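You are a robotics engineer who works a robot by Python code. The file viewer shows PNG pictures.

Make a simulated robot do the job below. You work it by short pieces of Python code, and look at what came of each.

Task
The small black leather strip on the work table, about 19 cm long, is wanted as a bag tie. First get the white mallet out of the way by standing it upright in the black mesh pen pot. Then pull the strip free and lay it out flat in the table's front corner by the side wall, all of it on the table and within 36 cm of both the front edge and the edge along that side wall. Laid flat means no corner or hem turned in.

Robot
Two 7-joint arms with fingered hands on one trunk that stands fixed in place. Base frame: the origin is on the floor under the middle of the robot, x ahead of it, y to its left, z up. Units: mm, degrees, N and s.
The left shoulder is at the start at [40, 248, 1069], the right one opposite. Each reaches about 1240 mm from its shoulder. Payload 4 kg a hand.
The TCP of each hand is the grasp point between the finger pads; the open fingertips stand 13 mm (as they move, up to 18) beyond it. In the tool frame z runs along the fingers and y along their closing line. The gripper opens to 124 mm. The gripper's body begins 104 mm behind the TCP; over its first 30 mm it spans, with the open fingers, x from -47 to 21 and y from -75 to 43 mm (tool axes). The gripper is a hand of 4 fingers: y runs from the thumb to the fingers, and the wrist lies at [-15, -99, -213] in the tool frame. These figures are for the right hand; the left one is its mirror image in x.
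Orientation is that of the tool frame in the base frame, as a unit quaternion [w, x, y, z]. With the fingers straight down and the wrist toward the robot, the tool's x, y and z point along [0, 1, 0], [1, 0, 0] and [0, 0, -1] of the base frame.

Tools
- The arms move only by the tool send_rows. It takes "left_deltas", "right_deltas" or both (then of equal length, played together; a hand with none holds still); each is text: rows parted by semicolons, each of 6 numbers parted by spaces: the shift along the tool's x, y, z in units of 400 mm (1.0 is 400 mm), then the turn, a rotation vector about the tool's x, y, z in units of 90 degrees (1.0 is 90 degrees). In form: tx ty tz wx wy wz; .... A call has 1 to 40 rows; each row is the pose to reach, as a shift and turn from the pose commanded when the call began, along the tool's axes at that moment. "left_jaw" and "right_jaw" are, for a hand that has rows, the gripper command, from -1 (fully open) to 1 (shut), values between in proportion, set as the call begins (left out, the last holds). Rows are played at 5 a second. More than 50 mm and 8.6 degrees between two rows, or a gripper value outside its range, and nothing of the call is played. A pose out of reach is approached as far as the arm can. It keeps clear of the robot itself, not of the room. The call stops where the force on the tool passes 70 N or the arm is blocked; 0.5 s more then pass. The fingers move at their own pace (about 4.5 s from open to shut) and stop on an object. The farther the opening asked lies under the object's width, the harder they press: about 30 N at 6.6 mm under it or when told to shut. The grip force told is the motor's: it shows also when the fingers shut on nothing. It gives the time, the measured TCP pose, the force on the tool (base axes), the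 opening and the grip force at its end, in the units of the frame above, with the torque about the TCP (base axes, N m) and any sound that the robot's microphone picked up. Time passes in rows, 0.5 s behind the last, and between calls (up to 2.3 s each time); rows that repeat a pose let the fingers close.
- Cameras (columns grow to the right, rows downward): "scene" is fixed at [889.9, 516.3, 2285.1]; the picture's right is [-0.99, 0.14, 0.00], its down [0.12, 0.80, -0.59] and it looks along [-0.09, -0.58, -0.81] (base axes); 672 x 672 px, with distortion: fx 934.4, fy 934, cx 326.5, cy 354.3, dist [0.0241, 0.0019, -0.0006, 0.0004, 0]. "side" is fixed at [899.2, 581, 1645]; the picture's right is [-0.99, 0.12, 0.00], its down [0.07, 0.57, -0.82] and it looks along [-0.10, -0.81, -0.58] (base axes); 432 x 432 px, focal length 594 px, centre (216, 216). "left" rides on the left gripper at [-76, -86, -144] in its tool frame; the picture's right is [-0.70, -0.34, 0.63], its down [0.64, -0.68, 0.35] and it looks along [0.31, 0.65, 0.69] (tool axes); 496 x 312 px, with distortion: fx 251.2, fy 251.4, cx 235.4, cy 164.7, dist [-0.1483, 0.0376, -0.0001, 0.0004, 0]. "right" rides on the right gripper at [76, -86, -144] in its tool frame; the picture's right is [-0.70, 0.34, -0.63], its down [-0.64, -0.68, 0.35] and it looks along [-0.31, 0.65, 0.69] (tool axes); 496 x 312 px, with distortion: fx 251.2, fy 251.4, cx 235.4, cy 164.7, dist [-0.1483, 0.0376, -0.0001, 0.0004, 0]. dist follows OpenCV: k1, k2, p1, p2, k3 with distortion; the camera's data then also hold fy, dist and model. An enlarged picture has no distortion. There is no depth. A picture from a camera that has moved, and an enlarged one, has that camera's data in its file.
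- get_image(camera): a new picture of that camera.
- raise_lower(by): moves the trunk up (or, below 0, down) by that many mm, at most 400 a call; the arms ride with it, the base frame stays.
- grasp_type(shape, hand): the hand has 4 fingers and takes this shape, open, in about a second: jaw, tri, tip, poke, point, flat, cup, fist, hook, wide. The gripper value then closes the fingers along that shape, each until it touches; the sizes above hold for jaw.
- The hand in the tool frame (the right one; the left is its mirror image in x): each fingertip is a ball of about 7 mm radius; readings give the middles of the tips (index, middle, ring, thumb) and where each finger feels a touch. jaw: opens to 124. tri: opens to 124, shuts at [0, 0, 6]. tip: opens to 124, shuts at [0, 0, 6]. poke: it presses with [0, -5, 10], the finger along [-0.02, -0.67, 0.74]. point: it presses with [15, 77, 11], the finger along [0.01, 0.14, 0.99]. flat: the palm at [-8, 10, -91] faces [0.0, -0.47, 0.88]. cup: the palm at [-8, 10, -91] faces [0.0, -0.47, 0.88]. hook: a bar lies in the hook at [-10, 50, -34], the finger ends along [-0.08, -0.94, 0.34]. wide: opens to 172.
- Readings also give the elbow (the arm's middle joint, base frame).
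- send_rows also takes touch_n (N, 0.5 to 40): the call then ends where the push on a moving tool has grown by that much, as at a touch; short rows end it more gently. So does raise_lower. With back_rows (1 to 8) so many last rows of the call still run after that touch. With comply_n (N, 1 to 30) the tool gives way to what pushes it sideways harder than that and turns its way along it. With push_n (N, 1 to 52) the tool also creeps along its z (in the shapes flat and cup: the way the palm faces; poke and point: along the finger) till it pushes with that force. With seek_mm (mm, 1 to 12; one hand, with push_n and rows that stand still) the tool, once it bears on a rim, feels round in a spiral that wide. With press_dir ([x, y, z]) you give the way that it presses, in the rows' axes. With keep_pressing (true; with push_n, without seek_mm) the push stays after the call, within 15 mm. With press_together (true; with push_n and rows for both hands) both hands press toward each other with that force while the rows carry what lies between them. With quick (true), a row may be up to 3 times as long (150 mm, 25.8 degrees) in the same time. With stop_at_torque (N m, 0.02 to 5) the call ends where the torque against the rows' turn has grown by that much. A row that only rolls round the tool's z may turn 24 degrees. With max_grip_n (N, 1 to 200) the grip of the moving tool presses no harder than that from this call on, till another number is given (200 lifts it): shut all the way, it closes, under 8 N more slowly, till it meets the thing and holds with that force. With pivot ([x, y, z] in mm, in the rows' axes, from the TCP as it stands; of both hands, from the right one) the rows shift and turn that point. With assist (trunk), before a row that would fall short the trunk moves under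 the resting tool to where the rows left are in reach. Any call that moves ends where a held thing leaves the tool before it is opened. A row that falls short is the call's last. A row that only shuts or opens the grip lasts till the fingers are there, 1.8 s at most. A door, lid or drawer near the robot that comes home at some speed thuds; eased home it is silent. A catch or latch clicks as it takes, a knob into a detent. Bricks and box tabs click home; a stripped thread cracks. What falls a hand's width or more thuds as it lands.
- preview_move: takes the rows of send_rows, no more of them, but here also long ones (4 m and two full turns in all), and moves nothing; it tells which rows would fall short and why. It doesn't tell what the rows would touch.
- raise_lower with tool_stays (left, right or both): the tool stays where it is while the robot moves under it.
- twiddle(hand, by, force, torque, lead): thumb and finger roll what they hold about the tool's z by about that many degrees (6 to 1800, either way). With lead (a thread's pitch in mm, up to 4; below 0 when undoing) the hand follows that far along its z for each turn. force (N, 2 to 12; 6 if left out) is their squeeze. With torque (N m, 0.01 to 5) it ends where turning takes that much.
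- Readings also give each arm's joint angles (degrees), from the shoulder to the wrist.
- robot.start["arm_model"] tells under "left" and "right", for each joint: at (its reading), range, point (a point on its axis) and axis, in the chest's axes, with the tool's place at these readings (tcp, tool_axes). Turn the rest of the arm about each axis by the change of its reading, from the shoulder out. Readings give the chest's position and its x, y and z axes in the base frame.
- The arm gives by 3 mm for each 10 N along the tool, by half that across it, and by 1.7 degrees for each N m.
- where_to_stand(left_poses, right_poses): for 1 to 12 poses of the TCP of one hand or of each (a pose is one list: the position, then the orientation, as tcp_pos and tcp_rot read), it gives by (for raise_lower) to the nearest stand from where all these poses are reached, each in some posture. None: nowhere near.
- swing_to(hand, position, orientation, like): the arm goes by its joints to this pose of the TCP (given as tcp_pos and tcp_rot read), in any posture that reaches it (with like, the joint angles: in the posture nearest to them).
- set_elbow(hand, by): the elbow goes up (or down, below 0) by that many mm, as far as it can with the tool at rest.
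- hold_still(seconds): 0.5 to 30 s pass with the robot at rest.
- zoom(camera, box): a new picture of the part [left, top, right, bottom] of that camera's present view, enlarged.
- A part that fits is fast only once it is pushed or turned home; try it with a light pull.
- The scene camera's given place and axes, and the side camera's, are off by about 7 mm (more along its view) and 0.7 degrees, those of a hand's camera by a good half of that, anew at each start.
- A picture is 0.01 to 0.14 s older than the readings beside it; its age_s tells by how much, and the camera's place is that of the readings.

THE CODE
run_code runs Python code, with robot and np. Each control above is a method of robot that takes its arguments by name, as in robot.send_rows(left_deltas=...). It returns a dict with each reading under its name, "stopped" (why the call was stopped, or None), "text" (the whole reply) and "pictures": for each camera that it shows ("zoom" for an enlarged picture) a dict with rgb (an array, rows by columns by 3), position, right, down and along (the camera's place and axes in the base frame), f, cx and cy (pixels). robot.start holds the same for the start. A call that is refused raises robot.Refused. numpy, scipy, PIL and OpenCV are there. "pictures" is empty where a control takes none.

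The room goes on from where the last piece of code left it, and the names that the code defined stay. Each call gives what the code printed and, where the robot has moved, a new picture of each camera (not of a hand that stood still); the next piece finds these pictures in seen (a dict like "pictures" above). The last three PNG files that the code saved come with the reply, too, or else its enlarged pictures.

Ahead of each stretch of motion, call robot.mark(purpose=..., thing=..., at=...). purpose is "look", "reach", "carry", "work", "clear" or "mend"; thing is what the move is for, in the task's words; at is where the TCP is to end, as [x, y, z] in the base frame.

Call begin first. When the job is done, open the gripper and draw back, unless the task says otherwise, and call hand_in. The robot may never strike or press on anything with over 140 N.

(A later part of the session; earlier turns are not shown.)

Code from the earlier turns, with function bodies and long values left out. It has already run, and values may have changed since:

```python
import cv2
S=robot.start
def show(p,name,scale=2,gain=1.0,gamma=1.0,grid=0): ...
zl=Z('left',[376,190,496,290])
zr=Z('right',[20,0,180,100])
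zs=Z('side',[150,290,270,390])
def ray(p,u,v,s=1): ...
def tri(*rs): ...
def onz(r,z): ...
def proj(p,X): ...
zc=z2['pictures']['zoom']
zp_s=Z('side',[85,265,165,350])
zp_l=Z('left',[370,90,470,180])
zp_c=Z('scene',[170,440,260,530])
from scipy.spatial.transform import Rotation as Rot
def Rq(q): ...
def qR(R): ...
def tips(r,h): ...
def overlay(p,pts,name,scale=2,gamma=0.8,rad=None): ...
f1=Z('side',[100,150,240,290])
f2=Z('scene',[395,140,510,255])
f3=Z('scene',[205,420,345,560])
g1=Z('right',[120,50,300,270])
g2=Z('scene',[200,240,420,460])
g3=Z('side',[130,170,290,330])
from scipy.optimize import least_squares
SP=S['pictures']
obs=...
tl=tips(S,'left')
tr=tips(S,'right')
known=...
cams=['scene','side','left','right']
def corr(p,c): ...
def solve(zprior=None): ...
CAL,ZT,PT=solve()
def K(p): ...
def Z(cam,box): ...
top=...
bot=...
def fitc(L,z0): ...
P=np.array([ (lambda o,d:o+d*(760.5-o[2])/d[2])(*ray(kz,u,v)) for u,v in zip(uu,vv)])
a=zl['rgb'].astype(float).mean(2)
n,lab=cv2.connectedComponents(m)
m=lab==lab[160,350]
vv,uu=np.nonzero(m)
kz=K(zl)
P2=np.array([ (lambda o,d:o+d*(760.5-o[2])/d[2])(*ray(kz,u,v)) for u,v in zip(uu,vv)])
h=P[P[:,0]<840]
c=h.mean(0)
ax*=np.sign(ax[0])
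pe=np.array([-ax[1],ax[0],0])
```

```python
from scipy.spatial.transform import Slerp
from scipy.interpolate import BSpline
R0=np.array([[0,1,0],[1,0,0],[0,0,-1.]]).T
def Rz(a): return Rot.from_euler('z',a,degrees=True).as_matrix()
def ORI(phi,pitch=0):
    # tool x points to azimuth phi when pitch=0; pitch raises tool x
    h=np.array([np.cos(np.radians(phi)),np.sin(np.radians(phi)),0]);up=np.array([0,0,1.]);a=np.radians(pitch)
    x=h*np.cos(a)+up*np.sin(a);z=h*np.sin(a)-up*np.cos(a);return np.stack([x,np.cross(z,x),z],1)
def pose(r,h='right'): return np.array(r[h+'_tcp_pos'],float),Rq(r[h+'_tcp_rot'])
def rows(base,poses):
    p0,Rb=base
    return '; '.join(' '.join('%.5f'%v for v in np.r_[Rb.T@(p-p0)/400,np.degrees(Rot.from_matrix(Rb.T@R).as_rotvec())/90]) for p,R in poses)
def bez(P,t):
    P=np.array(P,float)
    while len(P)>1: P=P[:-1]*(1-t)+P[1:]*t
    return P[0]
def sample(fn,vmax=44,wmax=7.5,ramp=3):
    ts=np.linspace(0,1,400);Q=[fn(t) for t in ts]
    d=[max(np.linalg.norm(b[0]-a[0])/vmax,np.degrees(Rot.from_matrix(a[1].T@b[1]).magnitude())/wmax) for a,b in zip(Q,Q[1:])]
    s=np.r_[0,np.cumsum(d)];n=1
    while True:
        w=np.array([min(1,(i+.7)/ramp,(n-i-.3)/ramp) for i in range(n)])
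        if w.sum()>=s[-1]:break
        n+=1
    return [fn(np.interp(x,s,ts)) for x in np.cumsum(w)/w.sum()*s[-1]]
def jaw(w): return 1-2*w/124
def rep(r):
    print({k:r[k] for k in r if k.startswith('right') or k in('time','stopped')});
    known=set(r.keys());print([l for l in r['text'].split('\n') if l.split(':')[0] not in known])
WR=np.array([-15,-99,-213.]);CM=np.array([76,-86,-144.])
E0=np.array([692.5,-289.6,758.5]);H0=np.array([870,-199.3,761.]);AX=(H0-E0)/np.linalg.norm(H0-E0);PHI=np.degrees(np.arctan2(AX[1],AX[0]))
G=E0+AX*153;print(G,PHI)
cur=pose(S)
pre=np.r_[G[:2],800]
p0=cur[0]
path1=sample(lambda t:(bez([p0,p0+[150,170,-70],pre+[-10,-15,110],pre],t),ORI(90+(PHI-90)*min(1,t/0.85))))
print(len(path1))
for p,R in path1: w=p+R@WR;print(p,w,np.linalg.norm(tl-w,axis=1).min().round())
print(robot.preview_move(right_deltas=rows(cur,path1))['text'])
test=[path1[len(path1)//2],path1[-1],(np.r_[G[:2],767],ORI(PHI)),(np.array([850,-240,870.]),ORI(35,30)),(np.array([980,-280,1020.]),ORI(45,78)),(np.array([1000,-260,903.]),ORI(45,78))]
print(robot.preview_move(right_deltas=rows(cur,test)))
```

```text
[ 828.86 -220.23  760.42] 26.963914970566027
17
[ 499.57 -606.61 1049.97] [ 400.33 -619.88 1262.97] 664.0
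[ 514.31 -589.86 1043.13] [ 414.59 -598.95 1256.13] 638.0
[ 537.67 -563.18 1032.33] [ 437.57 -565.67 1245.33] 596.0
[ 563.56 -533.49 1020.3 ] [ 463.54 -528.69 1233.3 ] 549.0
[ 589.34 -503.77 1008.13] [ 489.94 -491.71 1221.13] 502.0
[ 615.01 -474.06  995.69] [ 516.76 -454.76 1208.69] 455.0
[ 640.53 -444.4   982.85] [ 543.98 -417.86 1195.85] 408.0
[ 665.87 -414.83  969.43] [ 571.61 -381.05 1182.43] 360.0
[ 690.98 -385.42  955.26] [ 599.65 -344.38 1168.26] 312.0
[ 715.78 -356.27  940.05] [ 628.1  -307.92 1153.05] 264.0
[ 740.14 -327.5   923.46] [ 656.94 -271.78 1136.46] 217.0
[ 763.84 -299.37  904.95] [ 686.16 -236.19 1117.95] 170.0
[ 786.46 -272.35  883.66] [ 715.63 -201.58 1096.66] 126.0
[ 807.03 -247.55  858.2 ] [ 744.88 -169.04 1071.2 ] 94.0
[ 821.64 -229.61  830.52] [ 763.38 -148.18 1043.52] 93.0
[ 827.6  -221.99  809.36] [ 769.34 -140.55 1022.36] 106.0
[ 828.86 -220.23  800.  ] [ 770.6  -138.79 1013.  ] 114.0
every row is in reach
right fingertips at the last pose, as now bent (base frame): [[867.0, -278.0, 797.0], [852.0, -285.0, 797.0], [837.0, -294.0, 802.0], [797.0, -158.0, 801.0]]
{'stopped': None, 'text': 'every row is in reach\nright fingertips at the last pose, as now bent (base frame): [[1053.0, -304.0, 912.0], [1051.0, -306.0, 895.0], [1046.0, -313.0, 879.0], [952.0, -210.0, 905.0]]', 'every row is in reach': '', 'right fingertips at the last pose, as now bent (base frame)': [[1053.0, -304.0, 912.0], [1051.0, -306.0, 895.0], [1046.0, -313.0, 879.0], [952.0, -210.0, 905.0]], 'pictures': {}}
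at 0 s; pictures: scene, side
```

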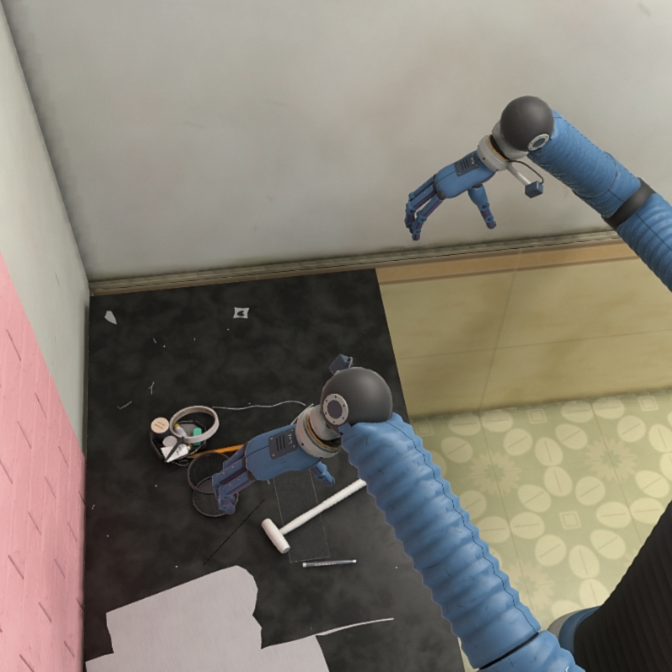

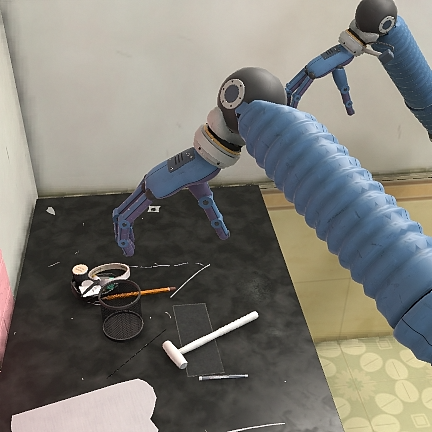

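```python
pre=np.r_[G[:2],790]
path1=sample(lambda t:(bez([p0,p0+[150,170,-130],pre+[-12,-16,70],pre],t),ORI(90+(PHI-90)*min(1,t/0.85))))
print(min(np.linalg.norm(tl-(p+R@WR),axis=1).min() for p,R in path1))
robot.mark(purpose='reach',thing='white mallet',at=[float(G[0]),float(G[1]),768])
r=robot.grasp_type(shape='tri',hand='right');rep(r)
cur=(np.array(p0),ORI(90))
r=robot.send_rows(right_deltas=rows(cur,path1),right_jaw=jaw(32));rep(r)
cur=path1[-1];print(cur)
```

```text
108.26584338669733
{'stopped': None, 'time': 0.9, 'right_tcp_pos': [493.9, -613.5, 1052.6], 'right_tcp_rot': [-0.001, 0.707, 0.707, 0.0], 'right_wrist_force': [-0.3, -0.4, -0.1], 'right_ft_torque': [-0.01, -0.02, -0.01], 'right_grip_width': 124.1, 'right_finger_force': 0.0, 'right_shape': 'tri', 'right_fingertips': [[8.9, 68.9, 4.7], [-8.9, 69.2, 4.9], [-24.9, -11.6, -64.8], [0.3, -68.4, 1.1]], 'right_joint angles': [13.1, 71.1, 38.0, 121.6, 78.3, -101.8, 19.3], 'right_elbow': [80.2, -746.2, 920.9]}
[]
{'stopped': None, 'time': 6.0, 'right_tcp_pos': [829.6, -221.1, 791.9], 'right_tcp_rot': [-0.002, 0.972, 0.234, -0.002], 'right_wrist_force': [0.5, 0.0, -0.3], 'right_ft_torque': [0.05, 0.0, 0.01], 'right_grip_width': 32.1, 'right_finger_force': 0.0, 'right_shape': 'tri', 'right_fingertips': [[9.0, 22.8, 5.1], [-9.0, 22.4, 4.6], [-23.8, -10.9, -66.9], [0.2, -24.0, 6.3]], 'right_joint angles': [91.5, 36.1, -86.7, 94.1, 51.4, -107.6, 115.7], 'right_elbow': [477.8, -524.7, 1021.3], "right joints allow a turn about the tool's z of": [60.0, -270.0]}
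[]
(array([ 828.86, -220.23,  790.  ]), array([[ 0.89,  0.45,  0.  ],
       [ 0.45, -0.89,  0.  ],
       [ 0.  ,  0.  , -1.  ]]))
at 6 s; pictures: scene, right, side
```

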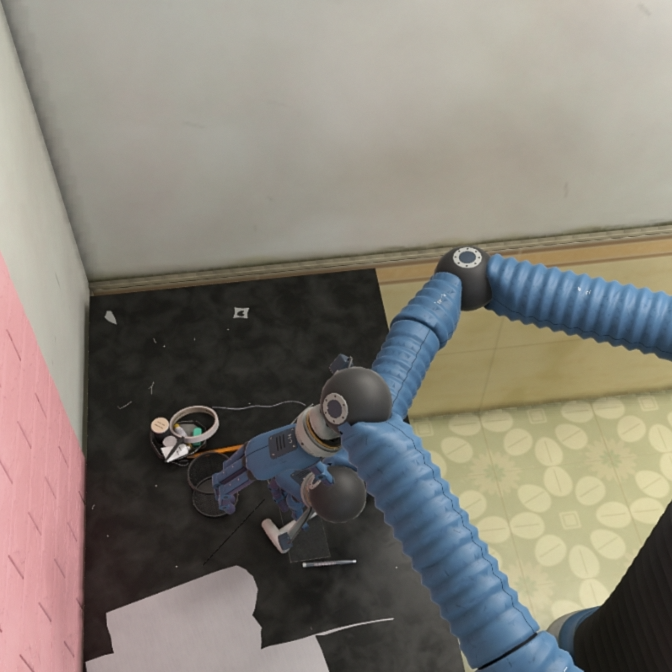

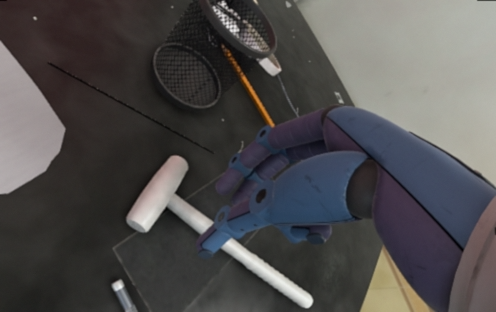

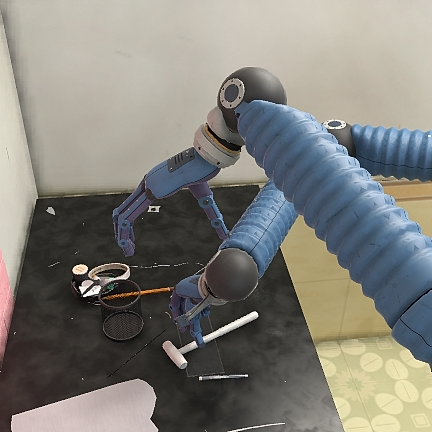

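```python
h1=Z('right',[90,130,330,312]);h2=Z('side',[150,290,270,390]);h3=Z('right',[140,0,320,170])
pts=np.array([E0,H0,G,PT['A'],PT['B'],PT['C'],PT['D'],PT['thr'],PT['dot1'],*tips(r,'right')])
overlay(K(h1),pts,'a.png',3,rad=7);overlay(K(h2),pts,'b.png',2,rad=7)
circ=lambda c,rad,z:np.array([[c[0]+rad*np.cos(a),c[1]+rad*np.sin(a),z] for a in np.linspace(0,2*np.pi,60)])
overlay(K(h3),np.r_[pts,circ([968.7,-290.9],39.4,848),circ([969.5,-292.5],39.9,759.6)],'c.png',3,gamma=.6)
rr=robot.get_image(camera='right');print(rr['text']);print(h1['position'])
print(r['text'])
```

```text
taken
[ 858.7 -110.1  936.4]
time: 6.0
left_tcp_pos: [862.1, -104.3, 1119.6]
left_tcp_rot: [-0.002, 0.707, 0.707, 0.0]
left_wrist_force: [0.1, 0.1, -0.2]
left_ft_torque: [0.04, 0.01, 0.0]
left_grip_width: 123.7
left_finger_force: 0.0
left_shape: jaw
left_fingertips: [[-7.9, 67.8, 5.5], [8.8, 68.9, 4.6], [25.7, 70.0, 0.1], [-0.4, -69.1, 0.1]]
left_joint angles: [113.3, 12.2, -81.0, 76.1, -112.1, 88.5, -117.5]
left_elbow: [538.2, 324.8, 1208.6]
right_tcp_pos: [829.6, -221.1, 791.9]
right_tcp_rot: [-0.002, 0.972, 0.234, -0.002]
right_wrist_force: [0.5, 0.0, -0.3]
right_ft_torque: [0.05, 0.0, 0.01]
right_grip_width: 32.1
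right_finger_force: 0.0
right_shape: tri
right_fingertips: [[9.0, 22.8, 5.1], [-9.0, 22.4, 4.6], [-23.8, -10.9, -66.9], [0.2, -24.0, 6.3]]
right_joint angles: [91.5, 36.1, -86.7, 94.1, 51.4, -107.6, 115.7]
right_elbow: [477.8, -524.7, 1021.3]
right joints allow a turn about the tool's z of: [60.0, -270.0]
trunk travel left (down, up): [-232.0, 246.0]
chest position: [8.4, -2.4, 1073.1]
chest axes: [[0.9886, 0.0003, -0.1508], [-0.0001, 1.0, 0.0018], [0.1508, -0.0018, 0.9886]]
at 6 s; pictures: a.png, b.png, c.png
```

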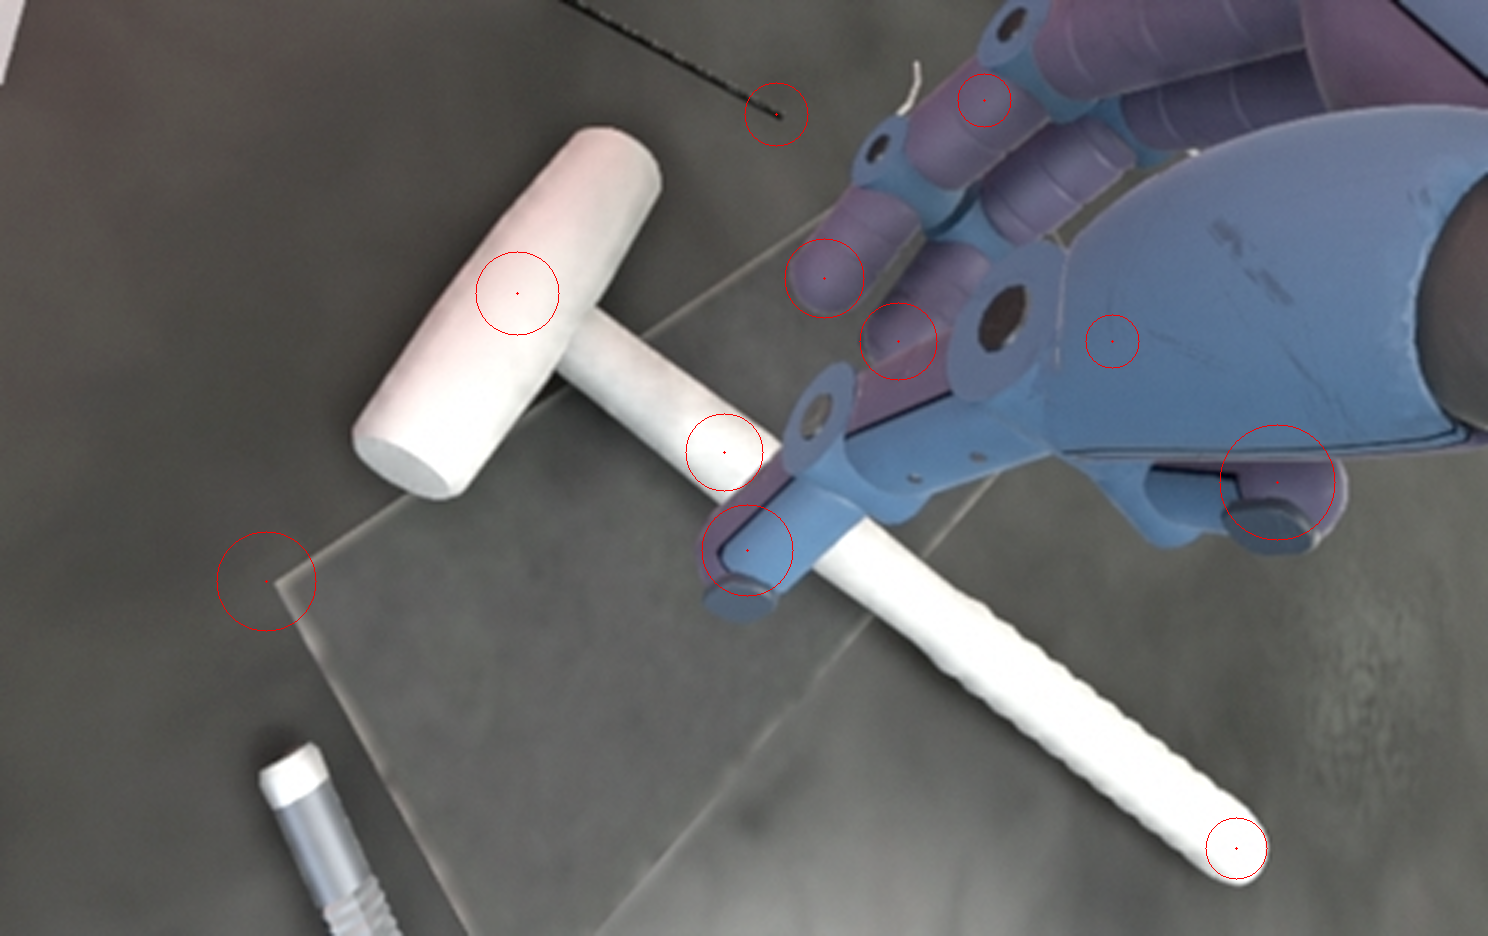

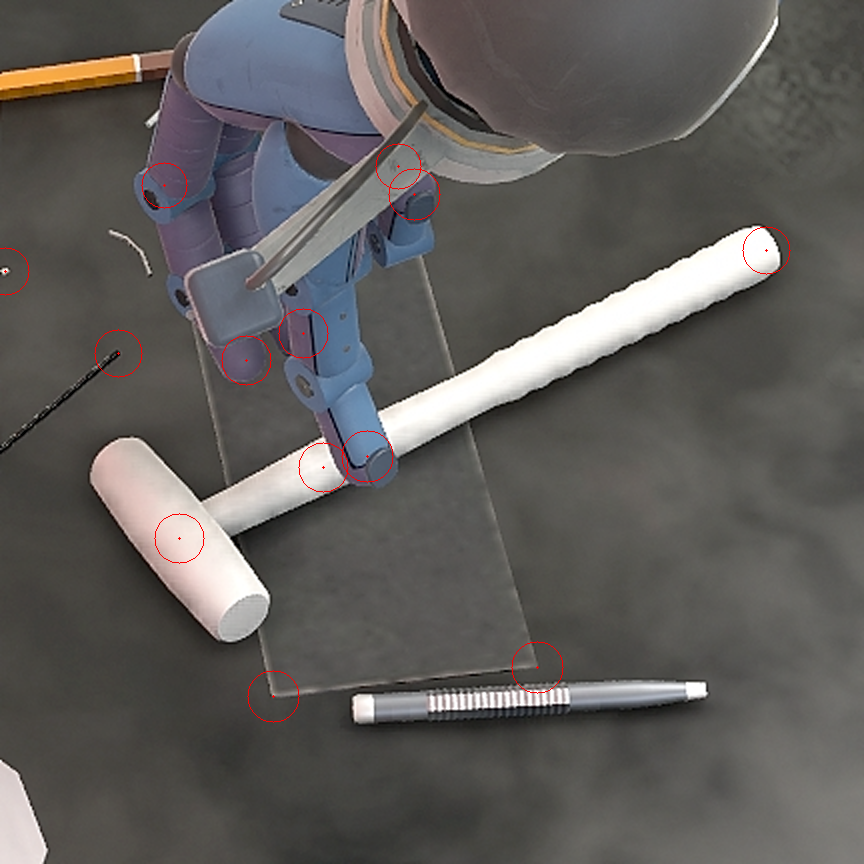

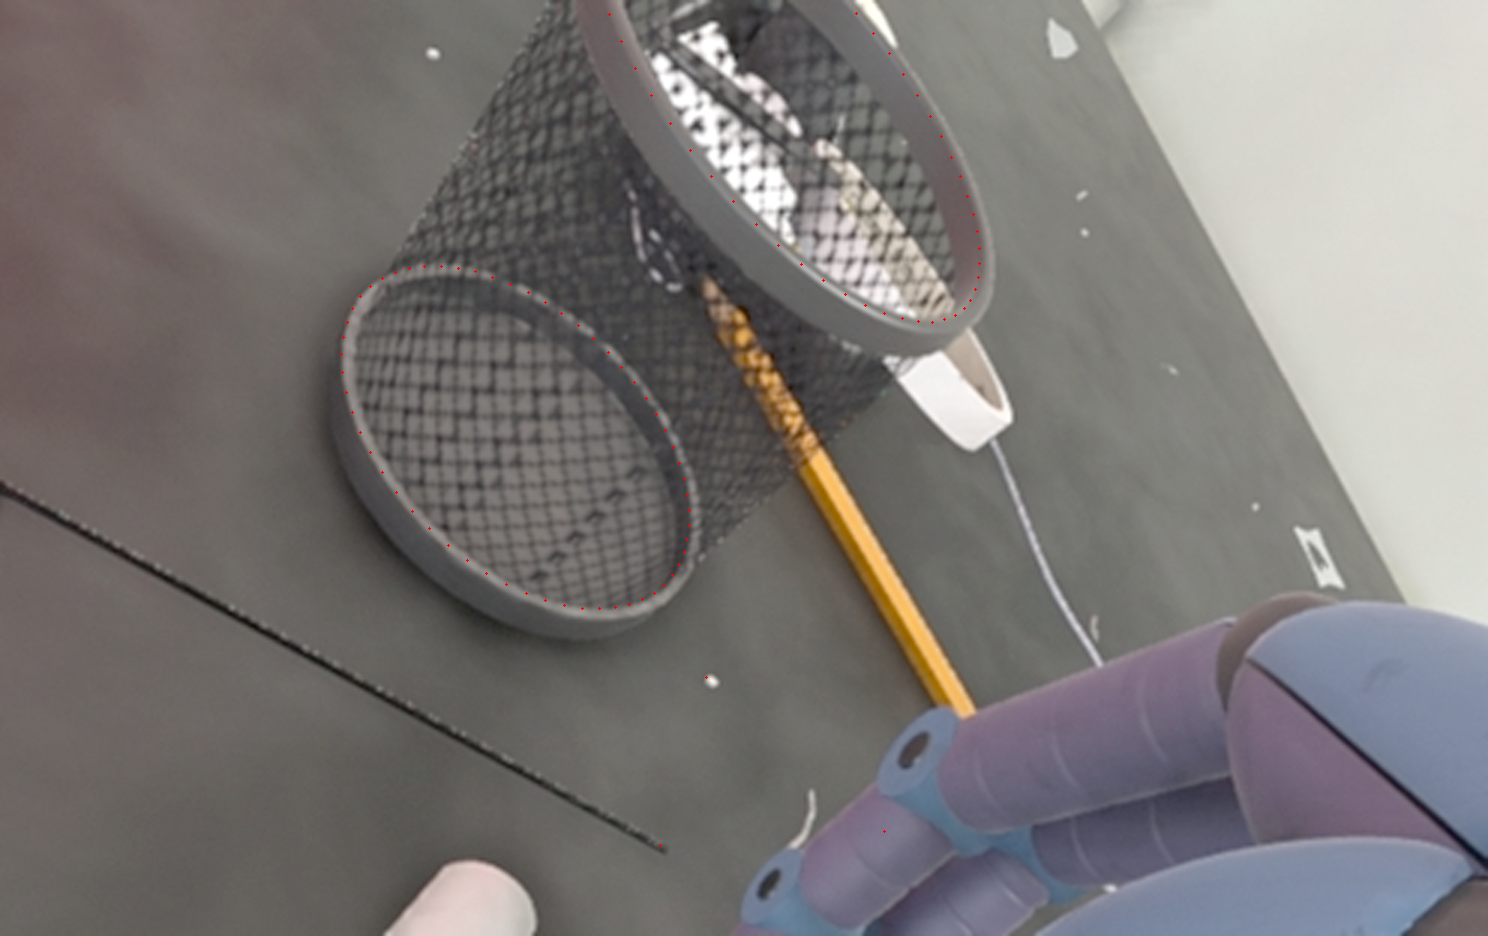

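```python
def go(path,**kw):
    global cur,r
    r=robot.send_rows(right_deltas=rows(cur,path),**kw)
    cur=path[-1] if not r['stopped'] else pose(r)
    rep(r);return r
Rg=ORI(PHI)
go([(np.r_[G[:2],z],Rg) for z in (785,780,775,771,768,766)],touch_n=3)
```

```text
{'stopped': None, 'time': 7.5, 'right_tcp_pos': [828.3, -220.6, 766.8], 'right_tcp_rot': [-0.002, 0.972, 0.234, -0.002], 'right_wrist_force': [-0.6, 0.8, -2.2], 'right_ft_torque': [0.0, -0.04, -0.01], 'right_grip_width': 32.1, 'right_finger_force': 0.1, 'right_shape': 'tri', 'right_fingertips': [[9.0, 22.8, 5.1], [-9.0, 22.4, 4.6], [-23.8, -10.9, -66.9], [0.2, -24.0, 6.3]], 'right_joint angles': [89.8, 36.1, -87.0, 94.0, 50.1, -106.5, 116.3], 'right_elbow': [476.9, -526.1, 1004.9], "right joints allow a turn about the tool's z of": [60.0, -270.0]}
[]
at 8 s; pictures: scene, right, side
```

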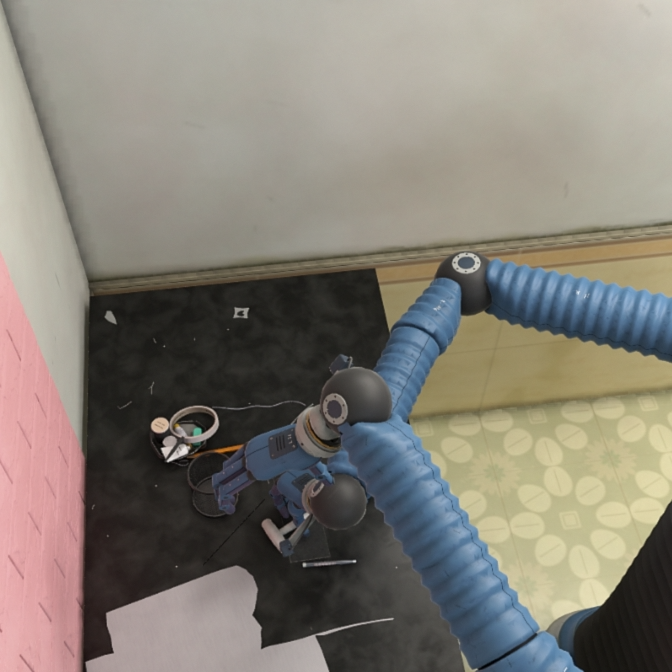

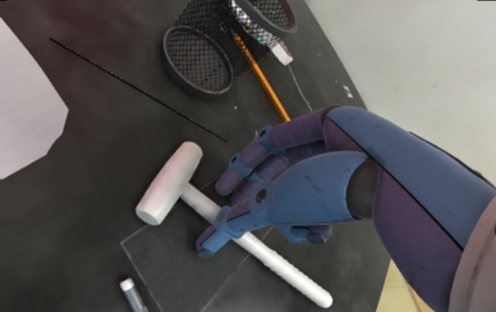

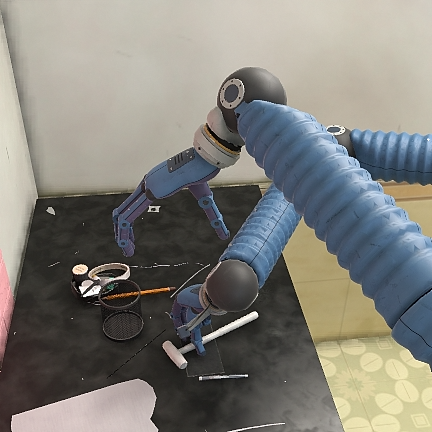

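```python
go([(np.r_[G[:2],765.5],Rg)]*2,right_jaw=1,max_grip_n=20)
h1=Z('right',[90,130,350,312]);h2=Z('side',[150,290,270,390])
pts=np.array([E0,H0,G,PT['A'],PT['B'],PT['C'],PT['D'],PT['thr'],PT['dot1'],*tips(r,'right')])
overlay(K(h1),pts,'a.png',2,rad=7);overlay(K(h2),pts,'b.png',2,rad=7)
```

```text
{'stopped': None, 'time': 9.4, 'right_tcp_pos': [828.3, -220.6, 767.2], 'right_tcp_rot': [-0.002, 0.972, 0.234, -0.002], 'right_wrist_force': [0.0, -0.3, 0.9], 'right_ft_torque': [0.01, -0.02, -0.02], 'right_grip_width': 8.0, 'right_finger_force': 20.1, 'right_shape': 'tri', 'right_fingertips': [[7.7, 9.4, 4.9], [-9.3, 9.8, 5.2], [-23.8, -8.7, -75.6], [-1.1, -12.8, 6.3]], 'right_touch': [[7.7, 5.4, 5.9], [-9.6, 5.2, 6.1], None, [-0.4, -7.5, 5.4]], 'right_joint angles': [89.7, 36.1, -86.9, 93.9, 50.1, -106.5, 116.4], 'right_elbow': [476.9, -526.1, 1004.9], "right joints allow a turn about the tool's z of": [60.0, -270.0]}
[]
at 9 s; pictures: scene, right, side, a.png, b.png
```

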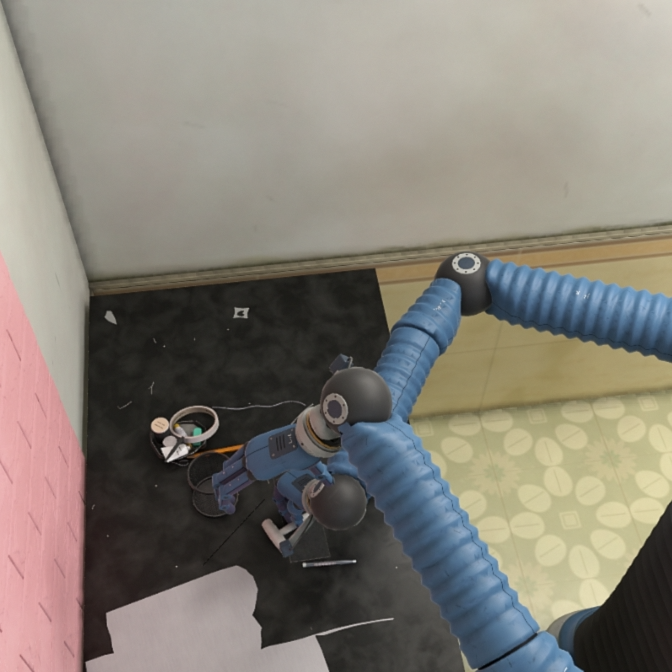

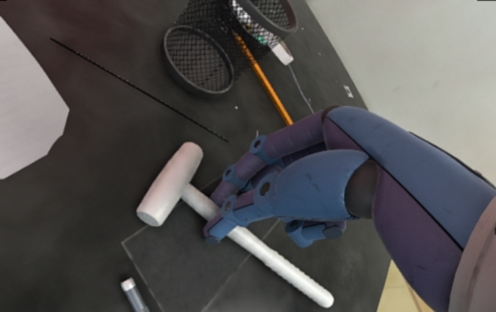

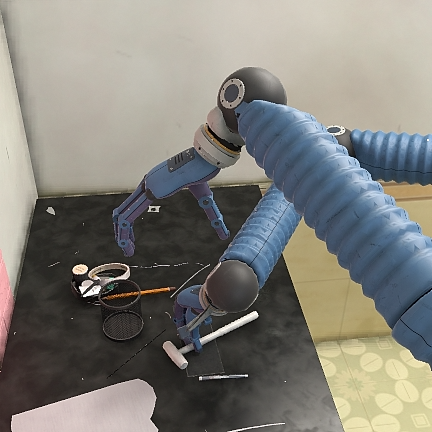

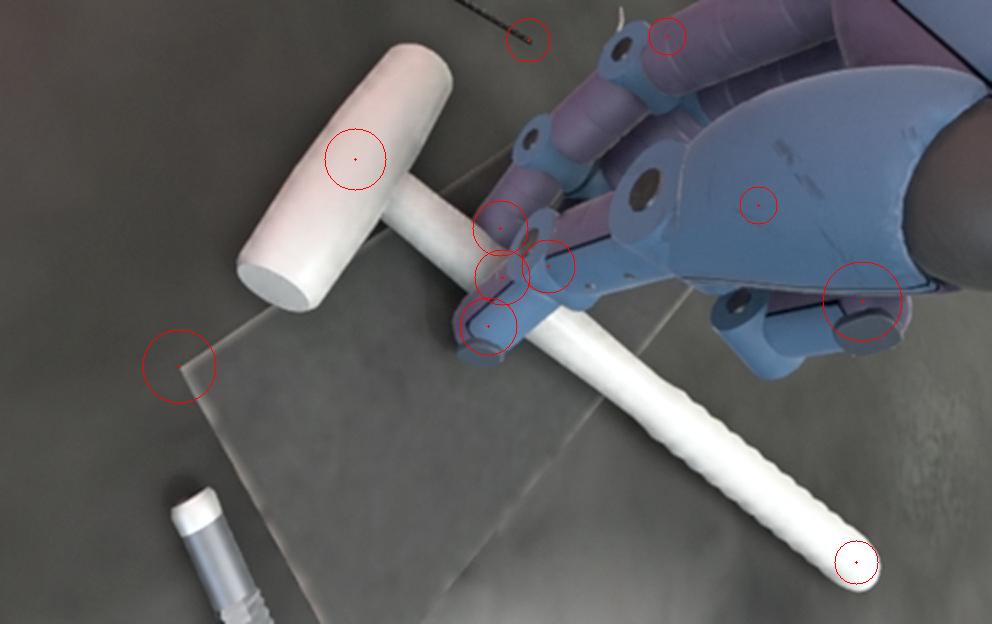

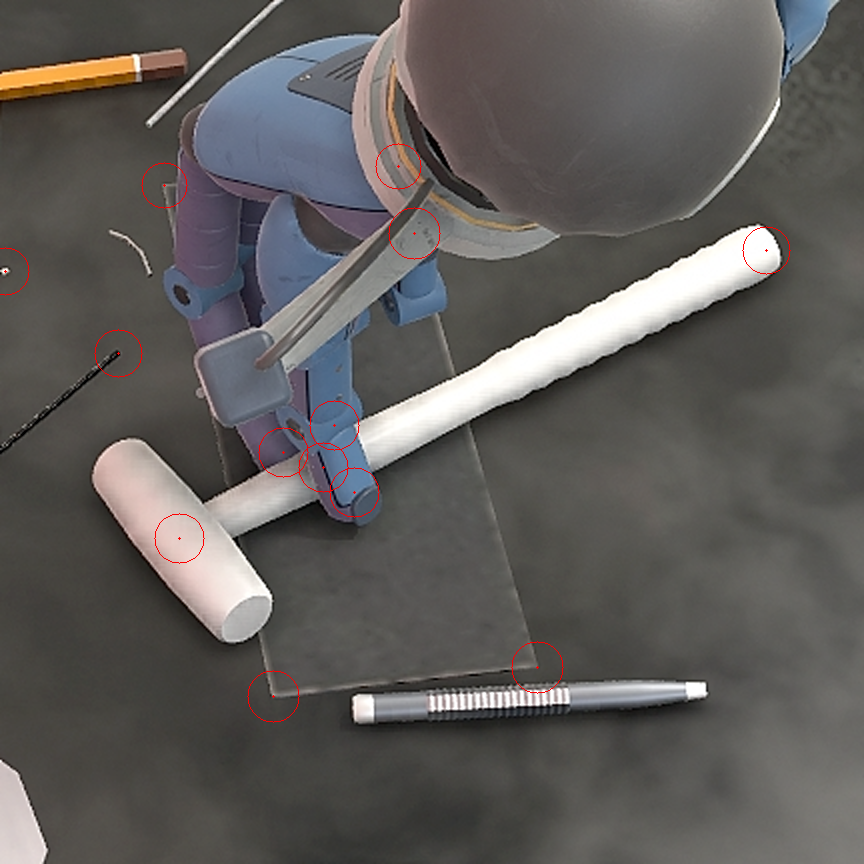

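```python
ET=np.array([-153,-1,8.3]);HT=np.array([46,-1.3,6.])
POT=np.array([969,-291.5,0]);PH2=48;PIT=79
hd=np.array([np.cos(np.radians(PH2)),np.sin(np.radians(PH2)),0])
Rf=ORI(PH2,PIT)
foot=POT+hd*11+[0,0,872]
pf=foot-Rf@ET
ps=cur[0].copy()
def ss(t,a,b):
    x=np.clip((t-a)/(b-a),0,1);return x*x*(3-2*x)
path2=sample(lambda t:(bez([ps,ps+[0,0,110],pf+[-90,10,25],pf],t),ORI(PHI+(PH2-PHI)*ss(t,.08,.8),PIT*ss(t,.06,1))),vmax=30,wmax=6,ramp=4)
for p,R in path2: print(p,p+R@ET,np.linalg.norm((p+R@ET-POT)[:2]).round(),np.linalg.norm(tl-(p+R@WR),axis=1).min().round(),np.linalg.norm(tl-(p+R@CM),axis=1).min().round())
print(robot.preview_move(right_deltas=rows(cur,path2+[(pf-[0,0,60],Rf),(pf-[0,0,122],Rf)]))['text'])
hold0=h1
```

```text
[ 828.91 -220.26  770.56] [ 692.09 -288.74  762.26] 277.0 142.0 212.0
[ 829.42 -220.52  782.84] [ 692.6  -289.    774.54] 276.0 130.0 201.0
[ 831.22 -221.43  802.25] [ 694.57 -290.07  792.49] 274.0 113.0 182.0
[ 835.39 -223.46  828.59] [ 700.52 -294.09  811.25] 268.0 95.0 156.0
[ 841.63 -226.37  856.02] [ 711.04 -300.45  825.38] 258.0 90.0 123.0
[ 848.12 -229.26  878.36] [ 723.33 -306.19  833.75] 246.0 100.0 98.0
[ 854.7  -232.07  897.42] [ 736.79 -310.74  839.21] 233.0 116.0 82.0
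[ 861.48 -234.86  914.49] [ 751.39 -314.04  843.17] 219.0 134.0 74.0
[ 868.56 -237.64  930.17] [ 767.05 -316.02  846.31] 203.0 152.0 76.0
[ 876.01 -240.45  944.78] [ 783.72 -316.65  849.1 ] 187.0 171.0 86.0
[ 883.92 -243.29  958.52] [ 801.32 -315.9   851.82] 169.0 188.0 100.0
[ 892.42 -246.19  971.5 ] [ 819.83 -313.79  854.71] 151.0 204.0 116.0
[ 901.68 -249.17  983.79] [ 839.29 -310.35  857.92] 131.0 219.0 132.0
[ 911.98 -252.28  995.41] [ 859.83 -305.66  861.58] 110.0 232.0 148.0
[ 923.79 -255.56 1006.27] [ 881.83 -299.83  865.7 ] 88.0 244.0 164.0
[ 938.07 -259.12 1016.14] [ 906.16 -293.06  870.16] 63.0 253.0 178.0
[ 955.72 -262.91 1023.67] [ 933.05 -286.58  873.98] 36.0 259.0 191.0
[ 974.2  -266.12 1026.2 ] [ 957.53 -283.13  874.84] 14.0 263.0 200.0
[ 986.3  -267.78 1024.94] [ 971.32 -282.92  873.2 ] 9.0 265.0 205.0
[ 991.19 -268.35 1023.77] [ 976.36 -283.33  872.  ] 11.0 265.0 207.0
every row is in reach
right fingertips at the last pose, as now bent (base frame): [[1002.0, -269.0, 911.0], [1001.0, -272.0, 894.0], [931.0, -321.0, 895.0], [987.0, -255.0, 901.0]]
at 9 s; pictures: scene, side
```

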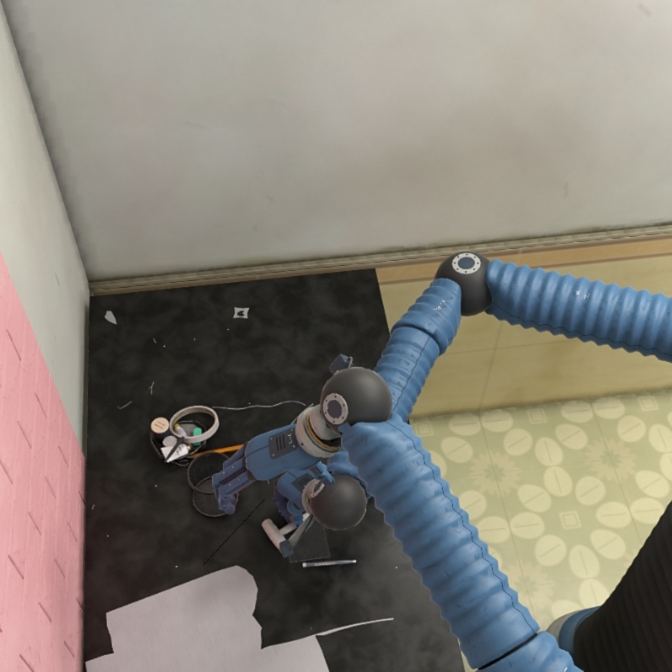

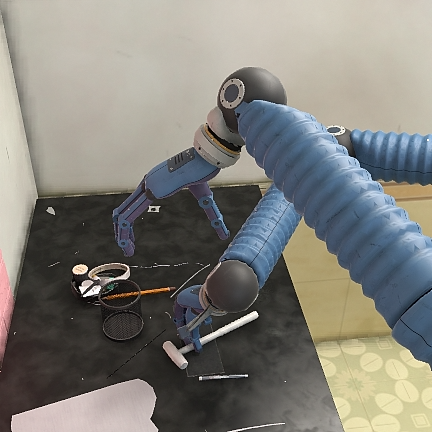

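```python
path2=sample(lambda t:(bez([ps,ps+[0,0,70],ps+[25,-60,160],pf+[-80,-15,35],pf],t),ORI(PHI+(PH2-PHI)*ss(t,.08,.7),PIT*ss(t,.06,1))),vmax=30,wmax=6,ramp=4)
for p,R in path2: print(p,p+R@ET,np.linalg.norm((p+R@ET-POT)[:2]).round(),np.linalg.norm(tl-(p+R@WR),axis=1).min().round(),np.linalg.norm(tl-(p+R@CM),axis=1).min().round())
pv=robot.preview_move(right_deltas=rows(cur,path2))['text'];print(pv)
if 'every row is in reach' in pv:
    robot.mark(purpose='carry',thing='white mallet',at=[float(pf[0]),float(pf[1]),905])
    go(path2)
    p,R=pose(r);pts=np.array([p+R@ET,p+R@HT])
    h1=Z('right',[90,130,350,312]);h2=Z('side',[30,160,230,360]);h3=Z('left',[330,0,496,190])
    cc=circ(POT,39.4,848)
    overlay(K(h1),pts,'a.png',2,rad=7);overlay(K(h2),pts,'b.png',2,rad=7);overlay(K(h3),pts,'c.png',2,rad=7)
```

```text
[ 828.9  -220.34  770.54] [ 692.08 -288.83  762.24] 277.0 142.0 212.0
[ 829.4  -221.42  782.71] [ 692.58 -289.91  774.41] 276.0 131.0 201.0
[ 831.16 -224.82  801.75] [ 694.83 -293.9   790.77] 274.0 115.0 182.0
[ 835.17 -231.3   827.23] [ 702.06 -304.17  806.04] 267.0 105.0 154.0
[ 840.21 -238.02  850.16] [ 712.64 -315.47  815.42] 257.0 110.0 127.0
[ 845.39 -243.82  869.33] [ 724.45 -324.7   821.27] 247.0 125.0 108.0
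[ 850.87 -249.02  886.77] [ 737.46 -331.99  825.67] 235.0 143.0 98.0
[ 856.71 -253.75  903.2 ] [ 751.58 -337.34  829.44] 222.0 164.0 96.0
[ 863.01 -258.07  918.99] [ 766.72 -340.69  833.08] 208.0 184.0 102.0
[ 869.84 -261.99  934.35] [ 782.81 -342.01  836.88] 193.0 203.0 114.0
[ 877.35 -265.5   949.41] [ 799.82 -341.24  841.1 ] 176.0 221.0 129.0
[ 885.69 -268.6   964.23] [ 817.74 -338.37  845.92] 158.0 237.0 145.0
[ 895.09 -271.23  978.8 ] [ 836.69 -333.35  851.48] 139.0 251.0 160.0
[ 905.9  -273.3   993.01] [ 856.89 -326.21  857.82] 117.0 261.0 174.0
[ 918.67 -274.65 1006.55] [ 878.99 -317.22  864.8 ] 94.0 267.0 186.0
[ 934.61 -274.99 1018.86] [ 904.65 -306.77  871.99] 66.0 270.0 196.0
[ 955.7  -273.66 1027.65] [ 934.95 -295.22  877.37] 34.0 270.0 203.0
[ 974.85 -271.17 1028.45] [ 958.78 -287.53  876.95] 11.0 267.0 206.0
[ 986.57 -269.2  1025.6 ] [ 971.64 -284.28  873.84] 8.0 266.0 207.0
[ 991.19 -268.35 1023.77] [ 976.36 -283.33  872.  ] 11.0 265.0 207.0
every row is in reach
right fingertips at the last pose, as now bent (base frame): [[1002.0, -269.0, 1033.0], [1001.0, -272.0, 1016.0], [931.0, -321.0, 1017.0], [987.0, -255.0, 1023.0]]
{'stopped': None, 'time': 14.1, 'right_tcp_pos': [993.6, -268.8, 1026.2], 'right_tcp_rot': [-0.258, 0.706, 0.313, 0.58], 'right_wrist_force': [0.3, 0.4, -0.6], 'right_ft_torque': [0.0, 0.03, 0.0], 'right_grip_width': 8.0, 'right_finger_force': 20.2, 'right_shape': 'tri', 'right_fingertips': [[7.7, 9.4, 4.9], [-9.3, 9.8, 5.2], [-23.6, -5.7, -79.2], [-0.8, -11.6, 7.3]], 'right_touch': [[8.3, 4.3, 6.6], [-9.3, 5.0, 5.4], None, [0.5, -7.1, 5.1]], 'right_joint angles': [78.8, 50.2, -62.9, 93.6, 23.1, -35.5, 137.3], 'right_elbow': [383.1, -626.9, 963.2], "right joints allow a turn about the tool's z of": [120.0, -360.0]}
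[]
at 14 s; pictures: scene, right, side, a.png, b.png, c.png
```

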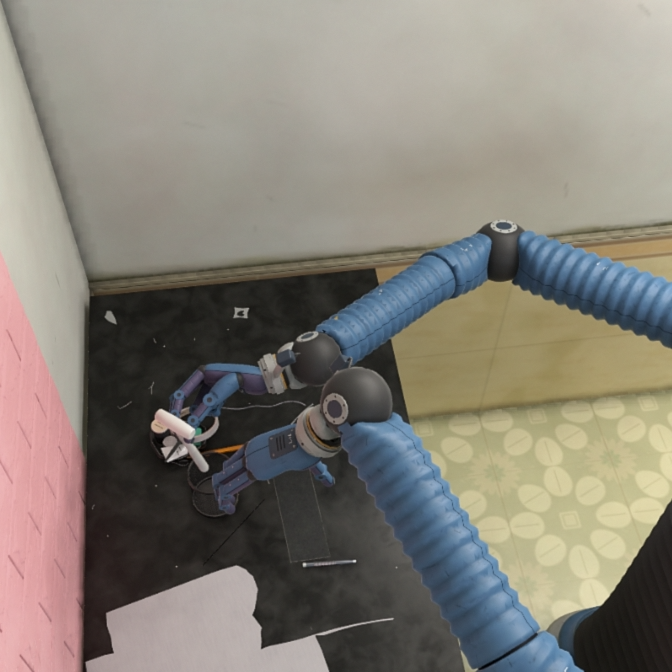

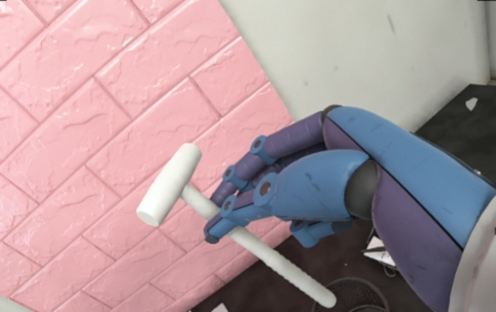

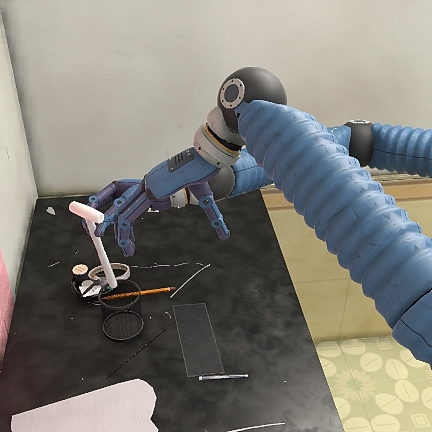

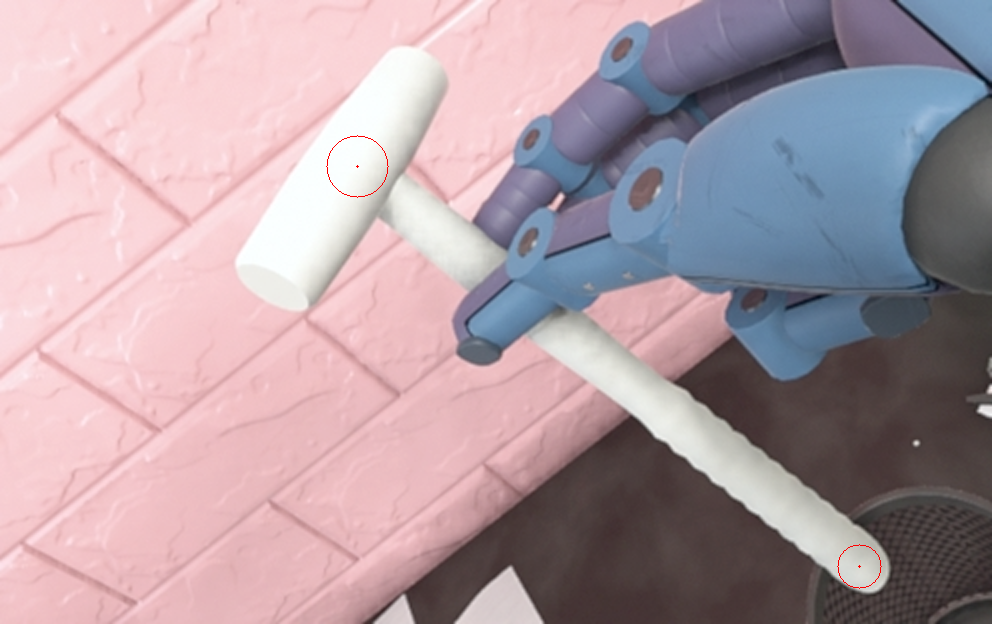

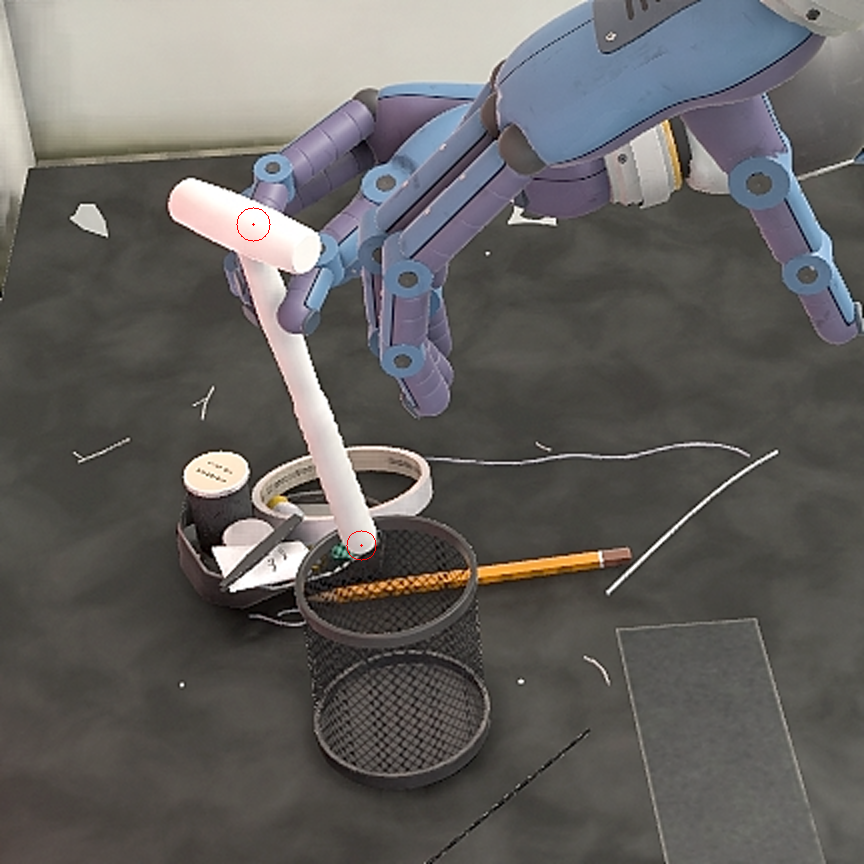

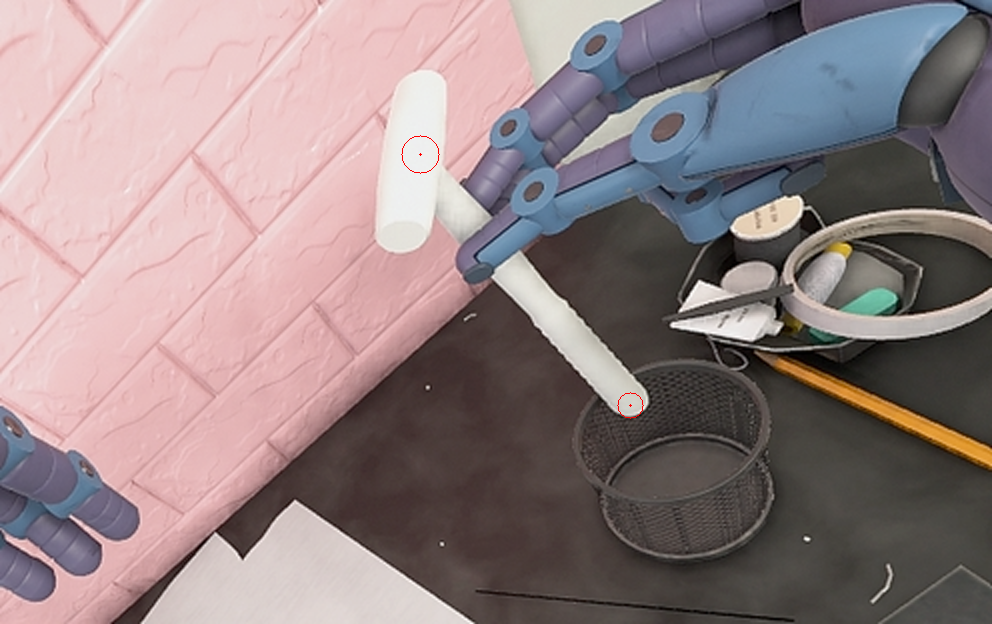

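```python
hc=tri(ray(K(h1),342,178,2),ray(K(h2),245,226,2),ray(K(h3),411,160,2));print('head',hc,pts[1])
fc=tri(ray(K(h1),864,566,2),ray(K(h2),358,537,2),ray(K(h3),631,399,2));print('near foot',fc,pts[0])
d=hc[0]-fc[0];d/=np.linalg.norm(d);print(d,np.degrees(np.arccos(d[2])),np.degrees(np.arctan2(d[1],d[0])))
top2=[(h2,[(299,578),(474,562),(398,519),(375,634),(322,541),(450,608)]),(h3,[(577,440),(767,420),(680,362),(660,498),(605,387),(741,468)])]
print(fitc(top2,848))
ft=hc[0]-d*199;print('foot',ft,ft-POT,'at rim',ft+d*95/d[2]-POT,np.linalg.norm((ft+d*95/d[2]-POT)[:2]))
print(cur[0],pose(r)[0])
```

```text
head (array([1004.2, -253.4, 1070.6]), [1.4, 1.5, 0.8]) [1002.6  -256.99 1070.17]
near foot (array([ 978.3, -285.7,  877. ]), [2.0, 1.4, 0.6]) [ 978.32 -283.93  874.49]
[0.13 0.16 0.98] 12.070979979104445 51.275353094395385
(array([ 969.1 , -291.49,  848.96,   39.08]), np.float64(0.8150310279524642))
foot [ 978.17 -285.87  876.  ] [  9.17   5.63 876.  ] at rim [ 21.88  21.48 971.  ] 30.66018638321586
[ 991.19 -268.35 1023.77] [ 993.6 -268.8 1026.2]
at 14 s; pictures: none, as the robot has not moved
```

```python
pl=pf+np.array([-2.2,-0.3,0])
go(sample(lambda t:(bez([pf,pl-[0,0,30],pl-[0,0,110]],t),Rf),vmax=22,ramp=3))
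print(r['stopped'])
if not r['stopped']:
    go([(pl-[0,0,dz],Rf) for dz in np.arange(112,129,2.)],touch_n=2.0)
h2=Z('side',[60,220,190,350]);h3=Z('left',[350,40,480,190])
show(h2,'a.png',2,gamma=.7);show(h3,'b.png',2,gamma=.7)
```

```text
{'stopped': None, 'time': 16.6, 'right_tcp_pos': [989.7, -270.3, 914.5], 'right_tcp_rot': [-0.258, 0.706, 0.313, 0.58], 'right_wrist_force': [0.2, 0.0, -1.0], 'right_ft_torque': [0.04, -0.03, 0.02], 'right_grip_width': 8.0, 'right_finger_force': 19.6, 'right_shape': 'tri', 'right_fingertips': [[7.7, 9.4, 4.9], [-9.3, 9.8, 5.2], [-23.6, -5.7, -79.2], [-0.8, -11.6, 7.3]], 'right_touch': [[8.0, 5.0, 6.0], [-9.2, 5.5, 6.7], None, [0.0, -6.9, 6.3]], 'right_joint angles': [68.5, 49.1, -59.9, 92.7, 11.1, -31.2, 143.5], 'right_elbow': [365.0, -622.0, 901.8], "right joints allow a turn about the tool's z of": [160.0, -360.0]}
[]
None
{'stopped': "stopped in row 6 (right hand): the force on the tool changed by as much as was asked; the commanded pose now lies on the row's line, as far along as the tool got", 'time': 18.2, 'right_tcp_pos': [988.3, -267.5, 907.7], 'right_tcp_rot': [-0.258, 0.706, 0.313, 0.58], 'right_wrist_force': [0.5, 0.4, 1.6], 'right_ft_torque': [0.03, 0.04, -0.03], 'right_grip_width': 8.0, 'right_finger_force': 20.1, 'right_shape': 'tri', 'right_fingertips': [[7.7, 9.4, 4.9], [-9.3, 9.8, 5.2], [-23.6, -5.7, -79.2], [-0.8, -11.6, 7.3]], 'right_touch': [[7.1, 4.2, 6.1], [-8.6, 4.8, 6.0], None, [0.8, -6.7, 6.1]], 'right_joint angles': [67.6, 48.7, -59.4, 92.5, 10.3, -30.9, 143.7], 'right_elbow': [366.6, -617.0, 896.0], "right joints allow a turn about the tool's z of": [160.0, -360.0]}
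[]
at 18 s; pictures: scene, right, side, a.png, b.png
```

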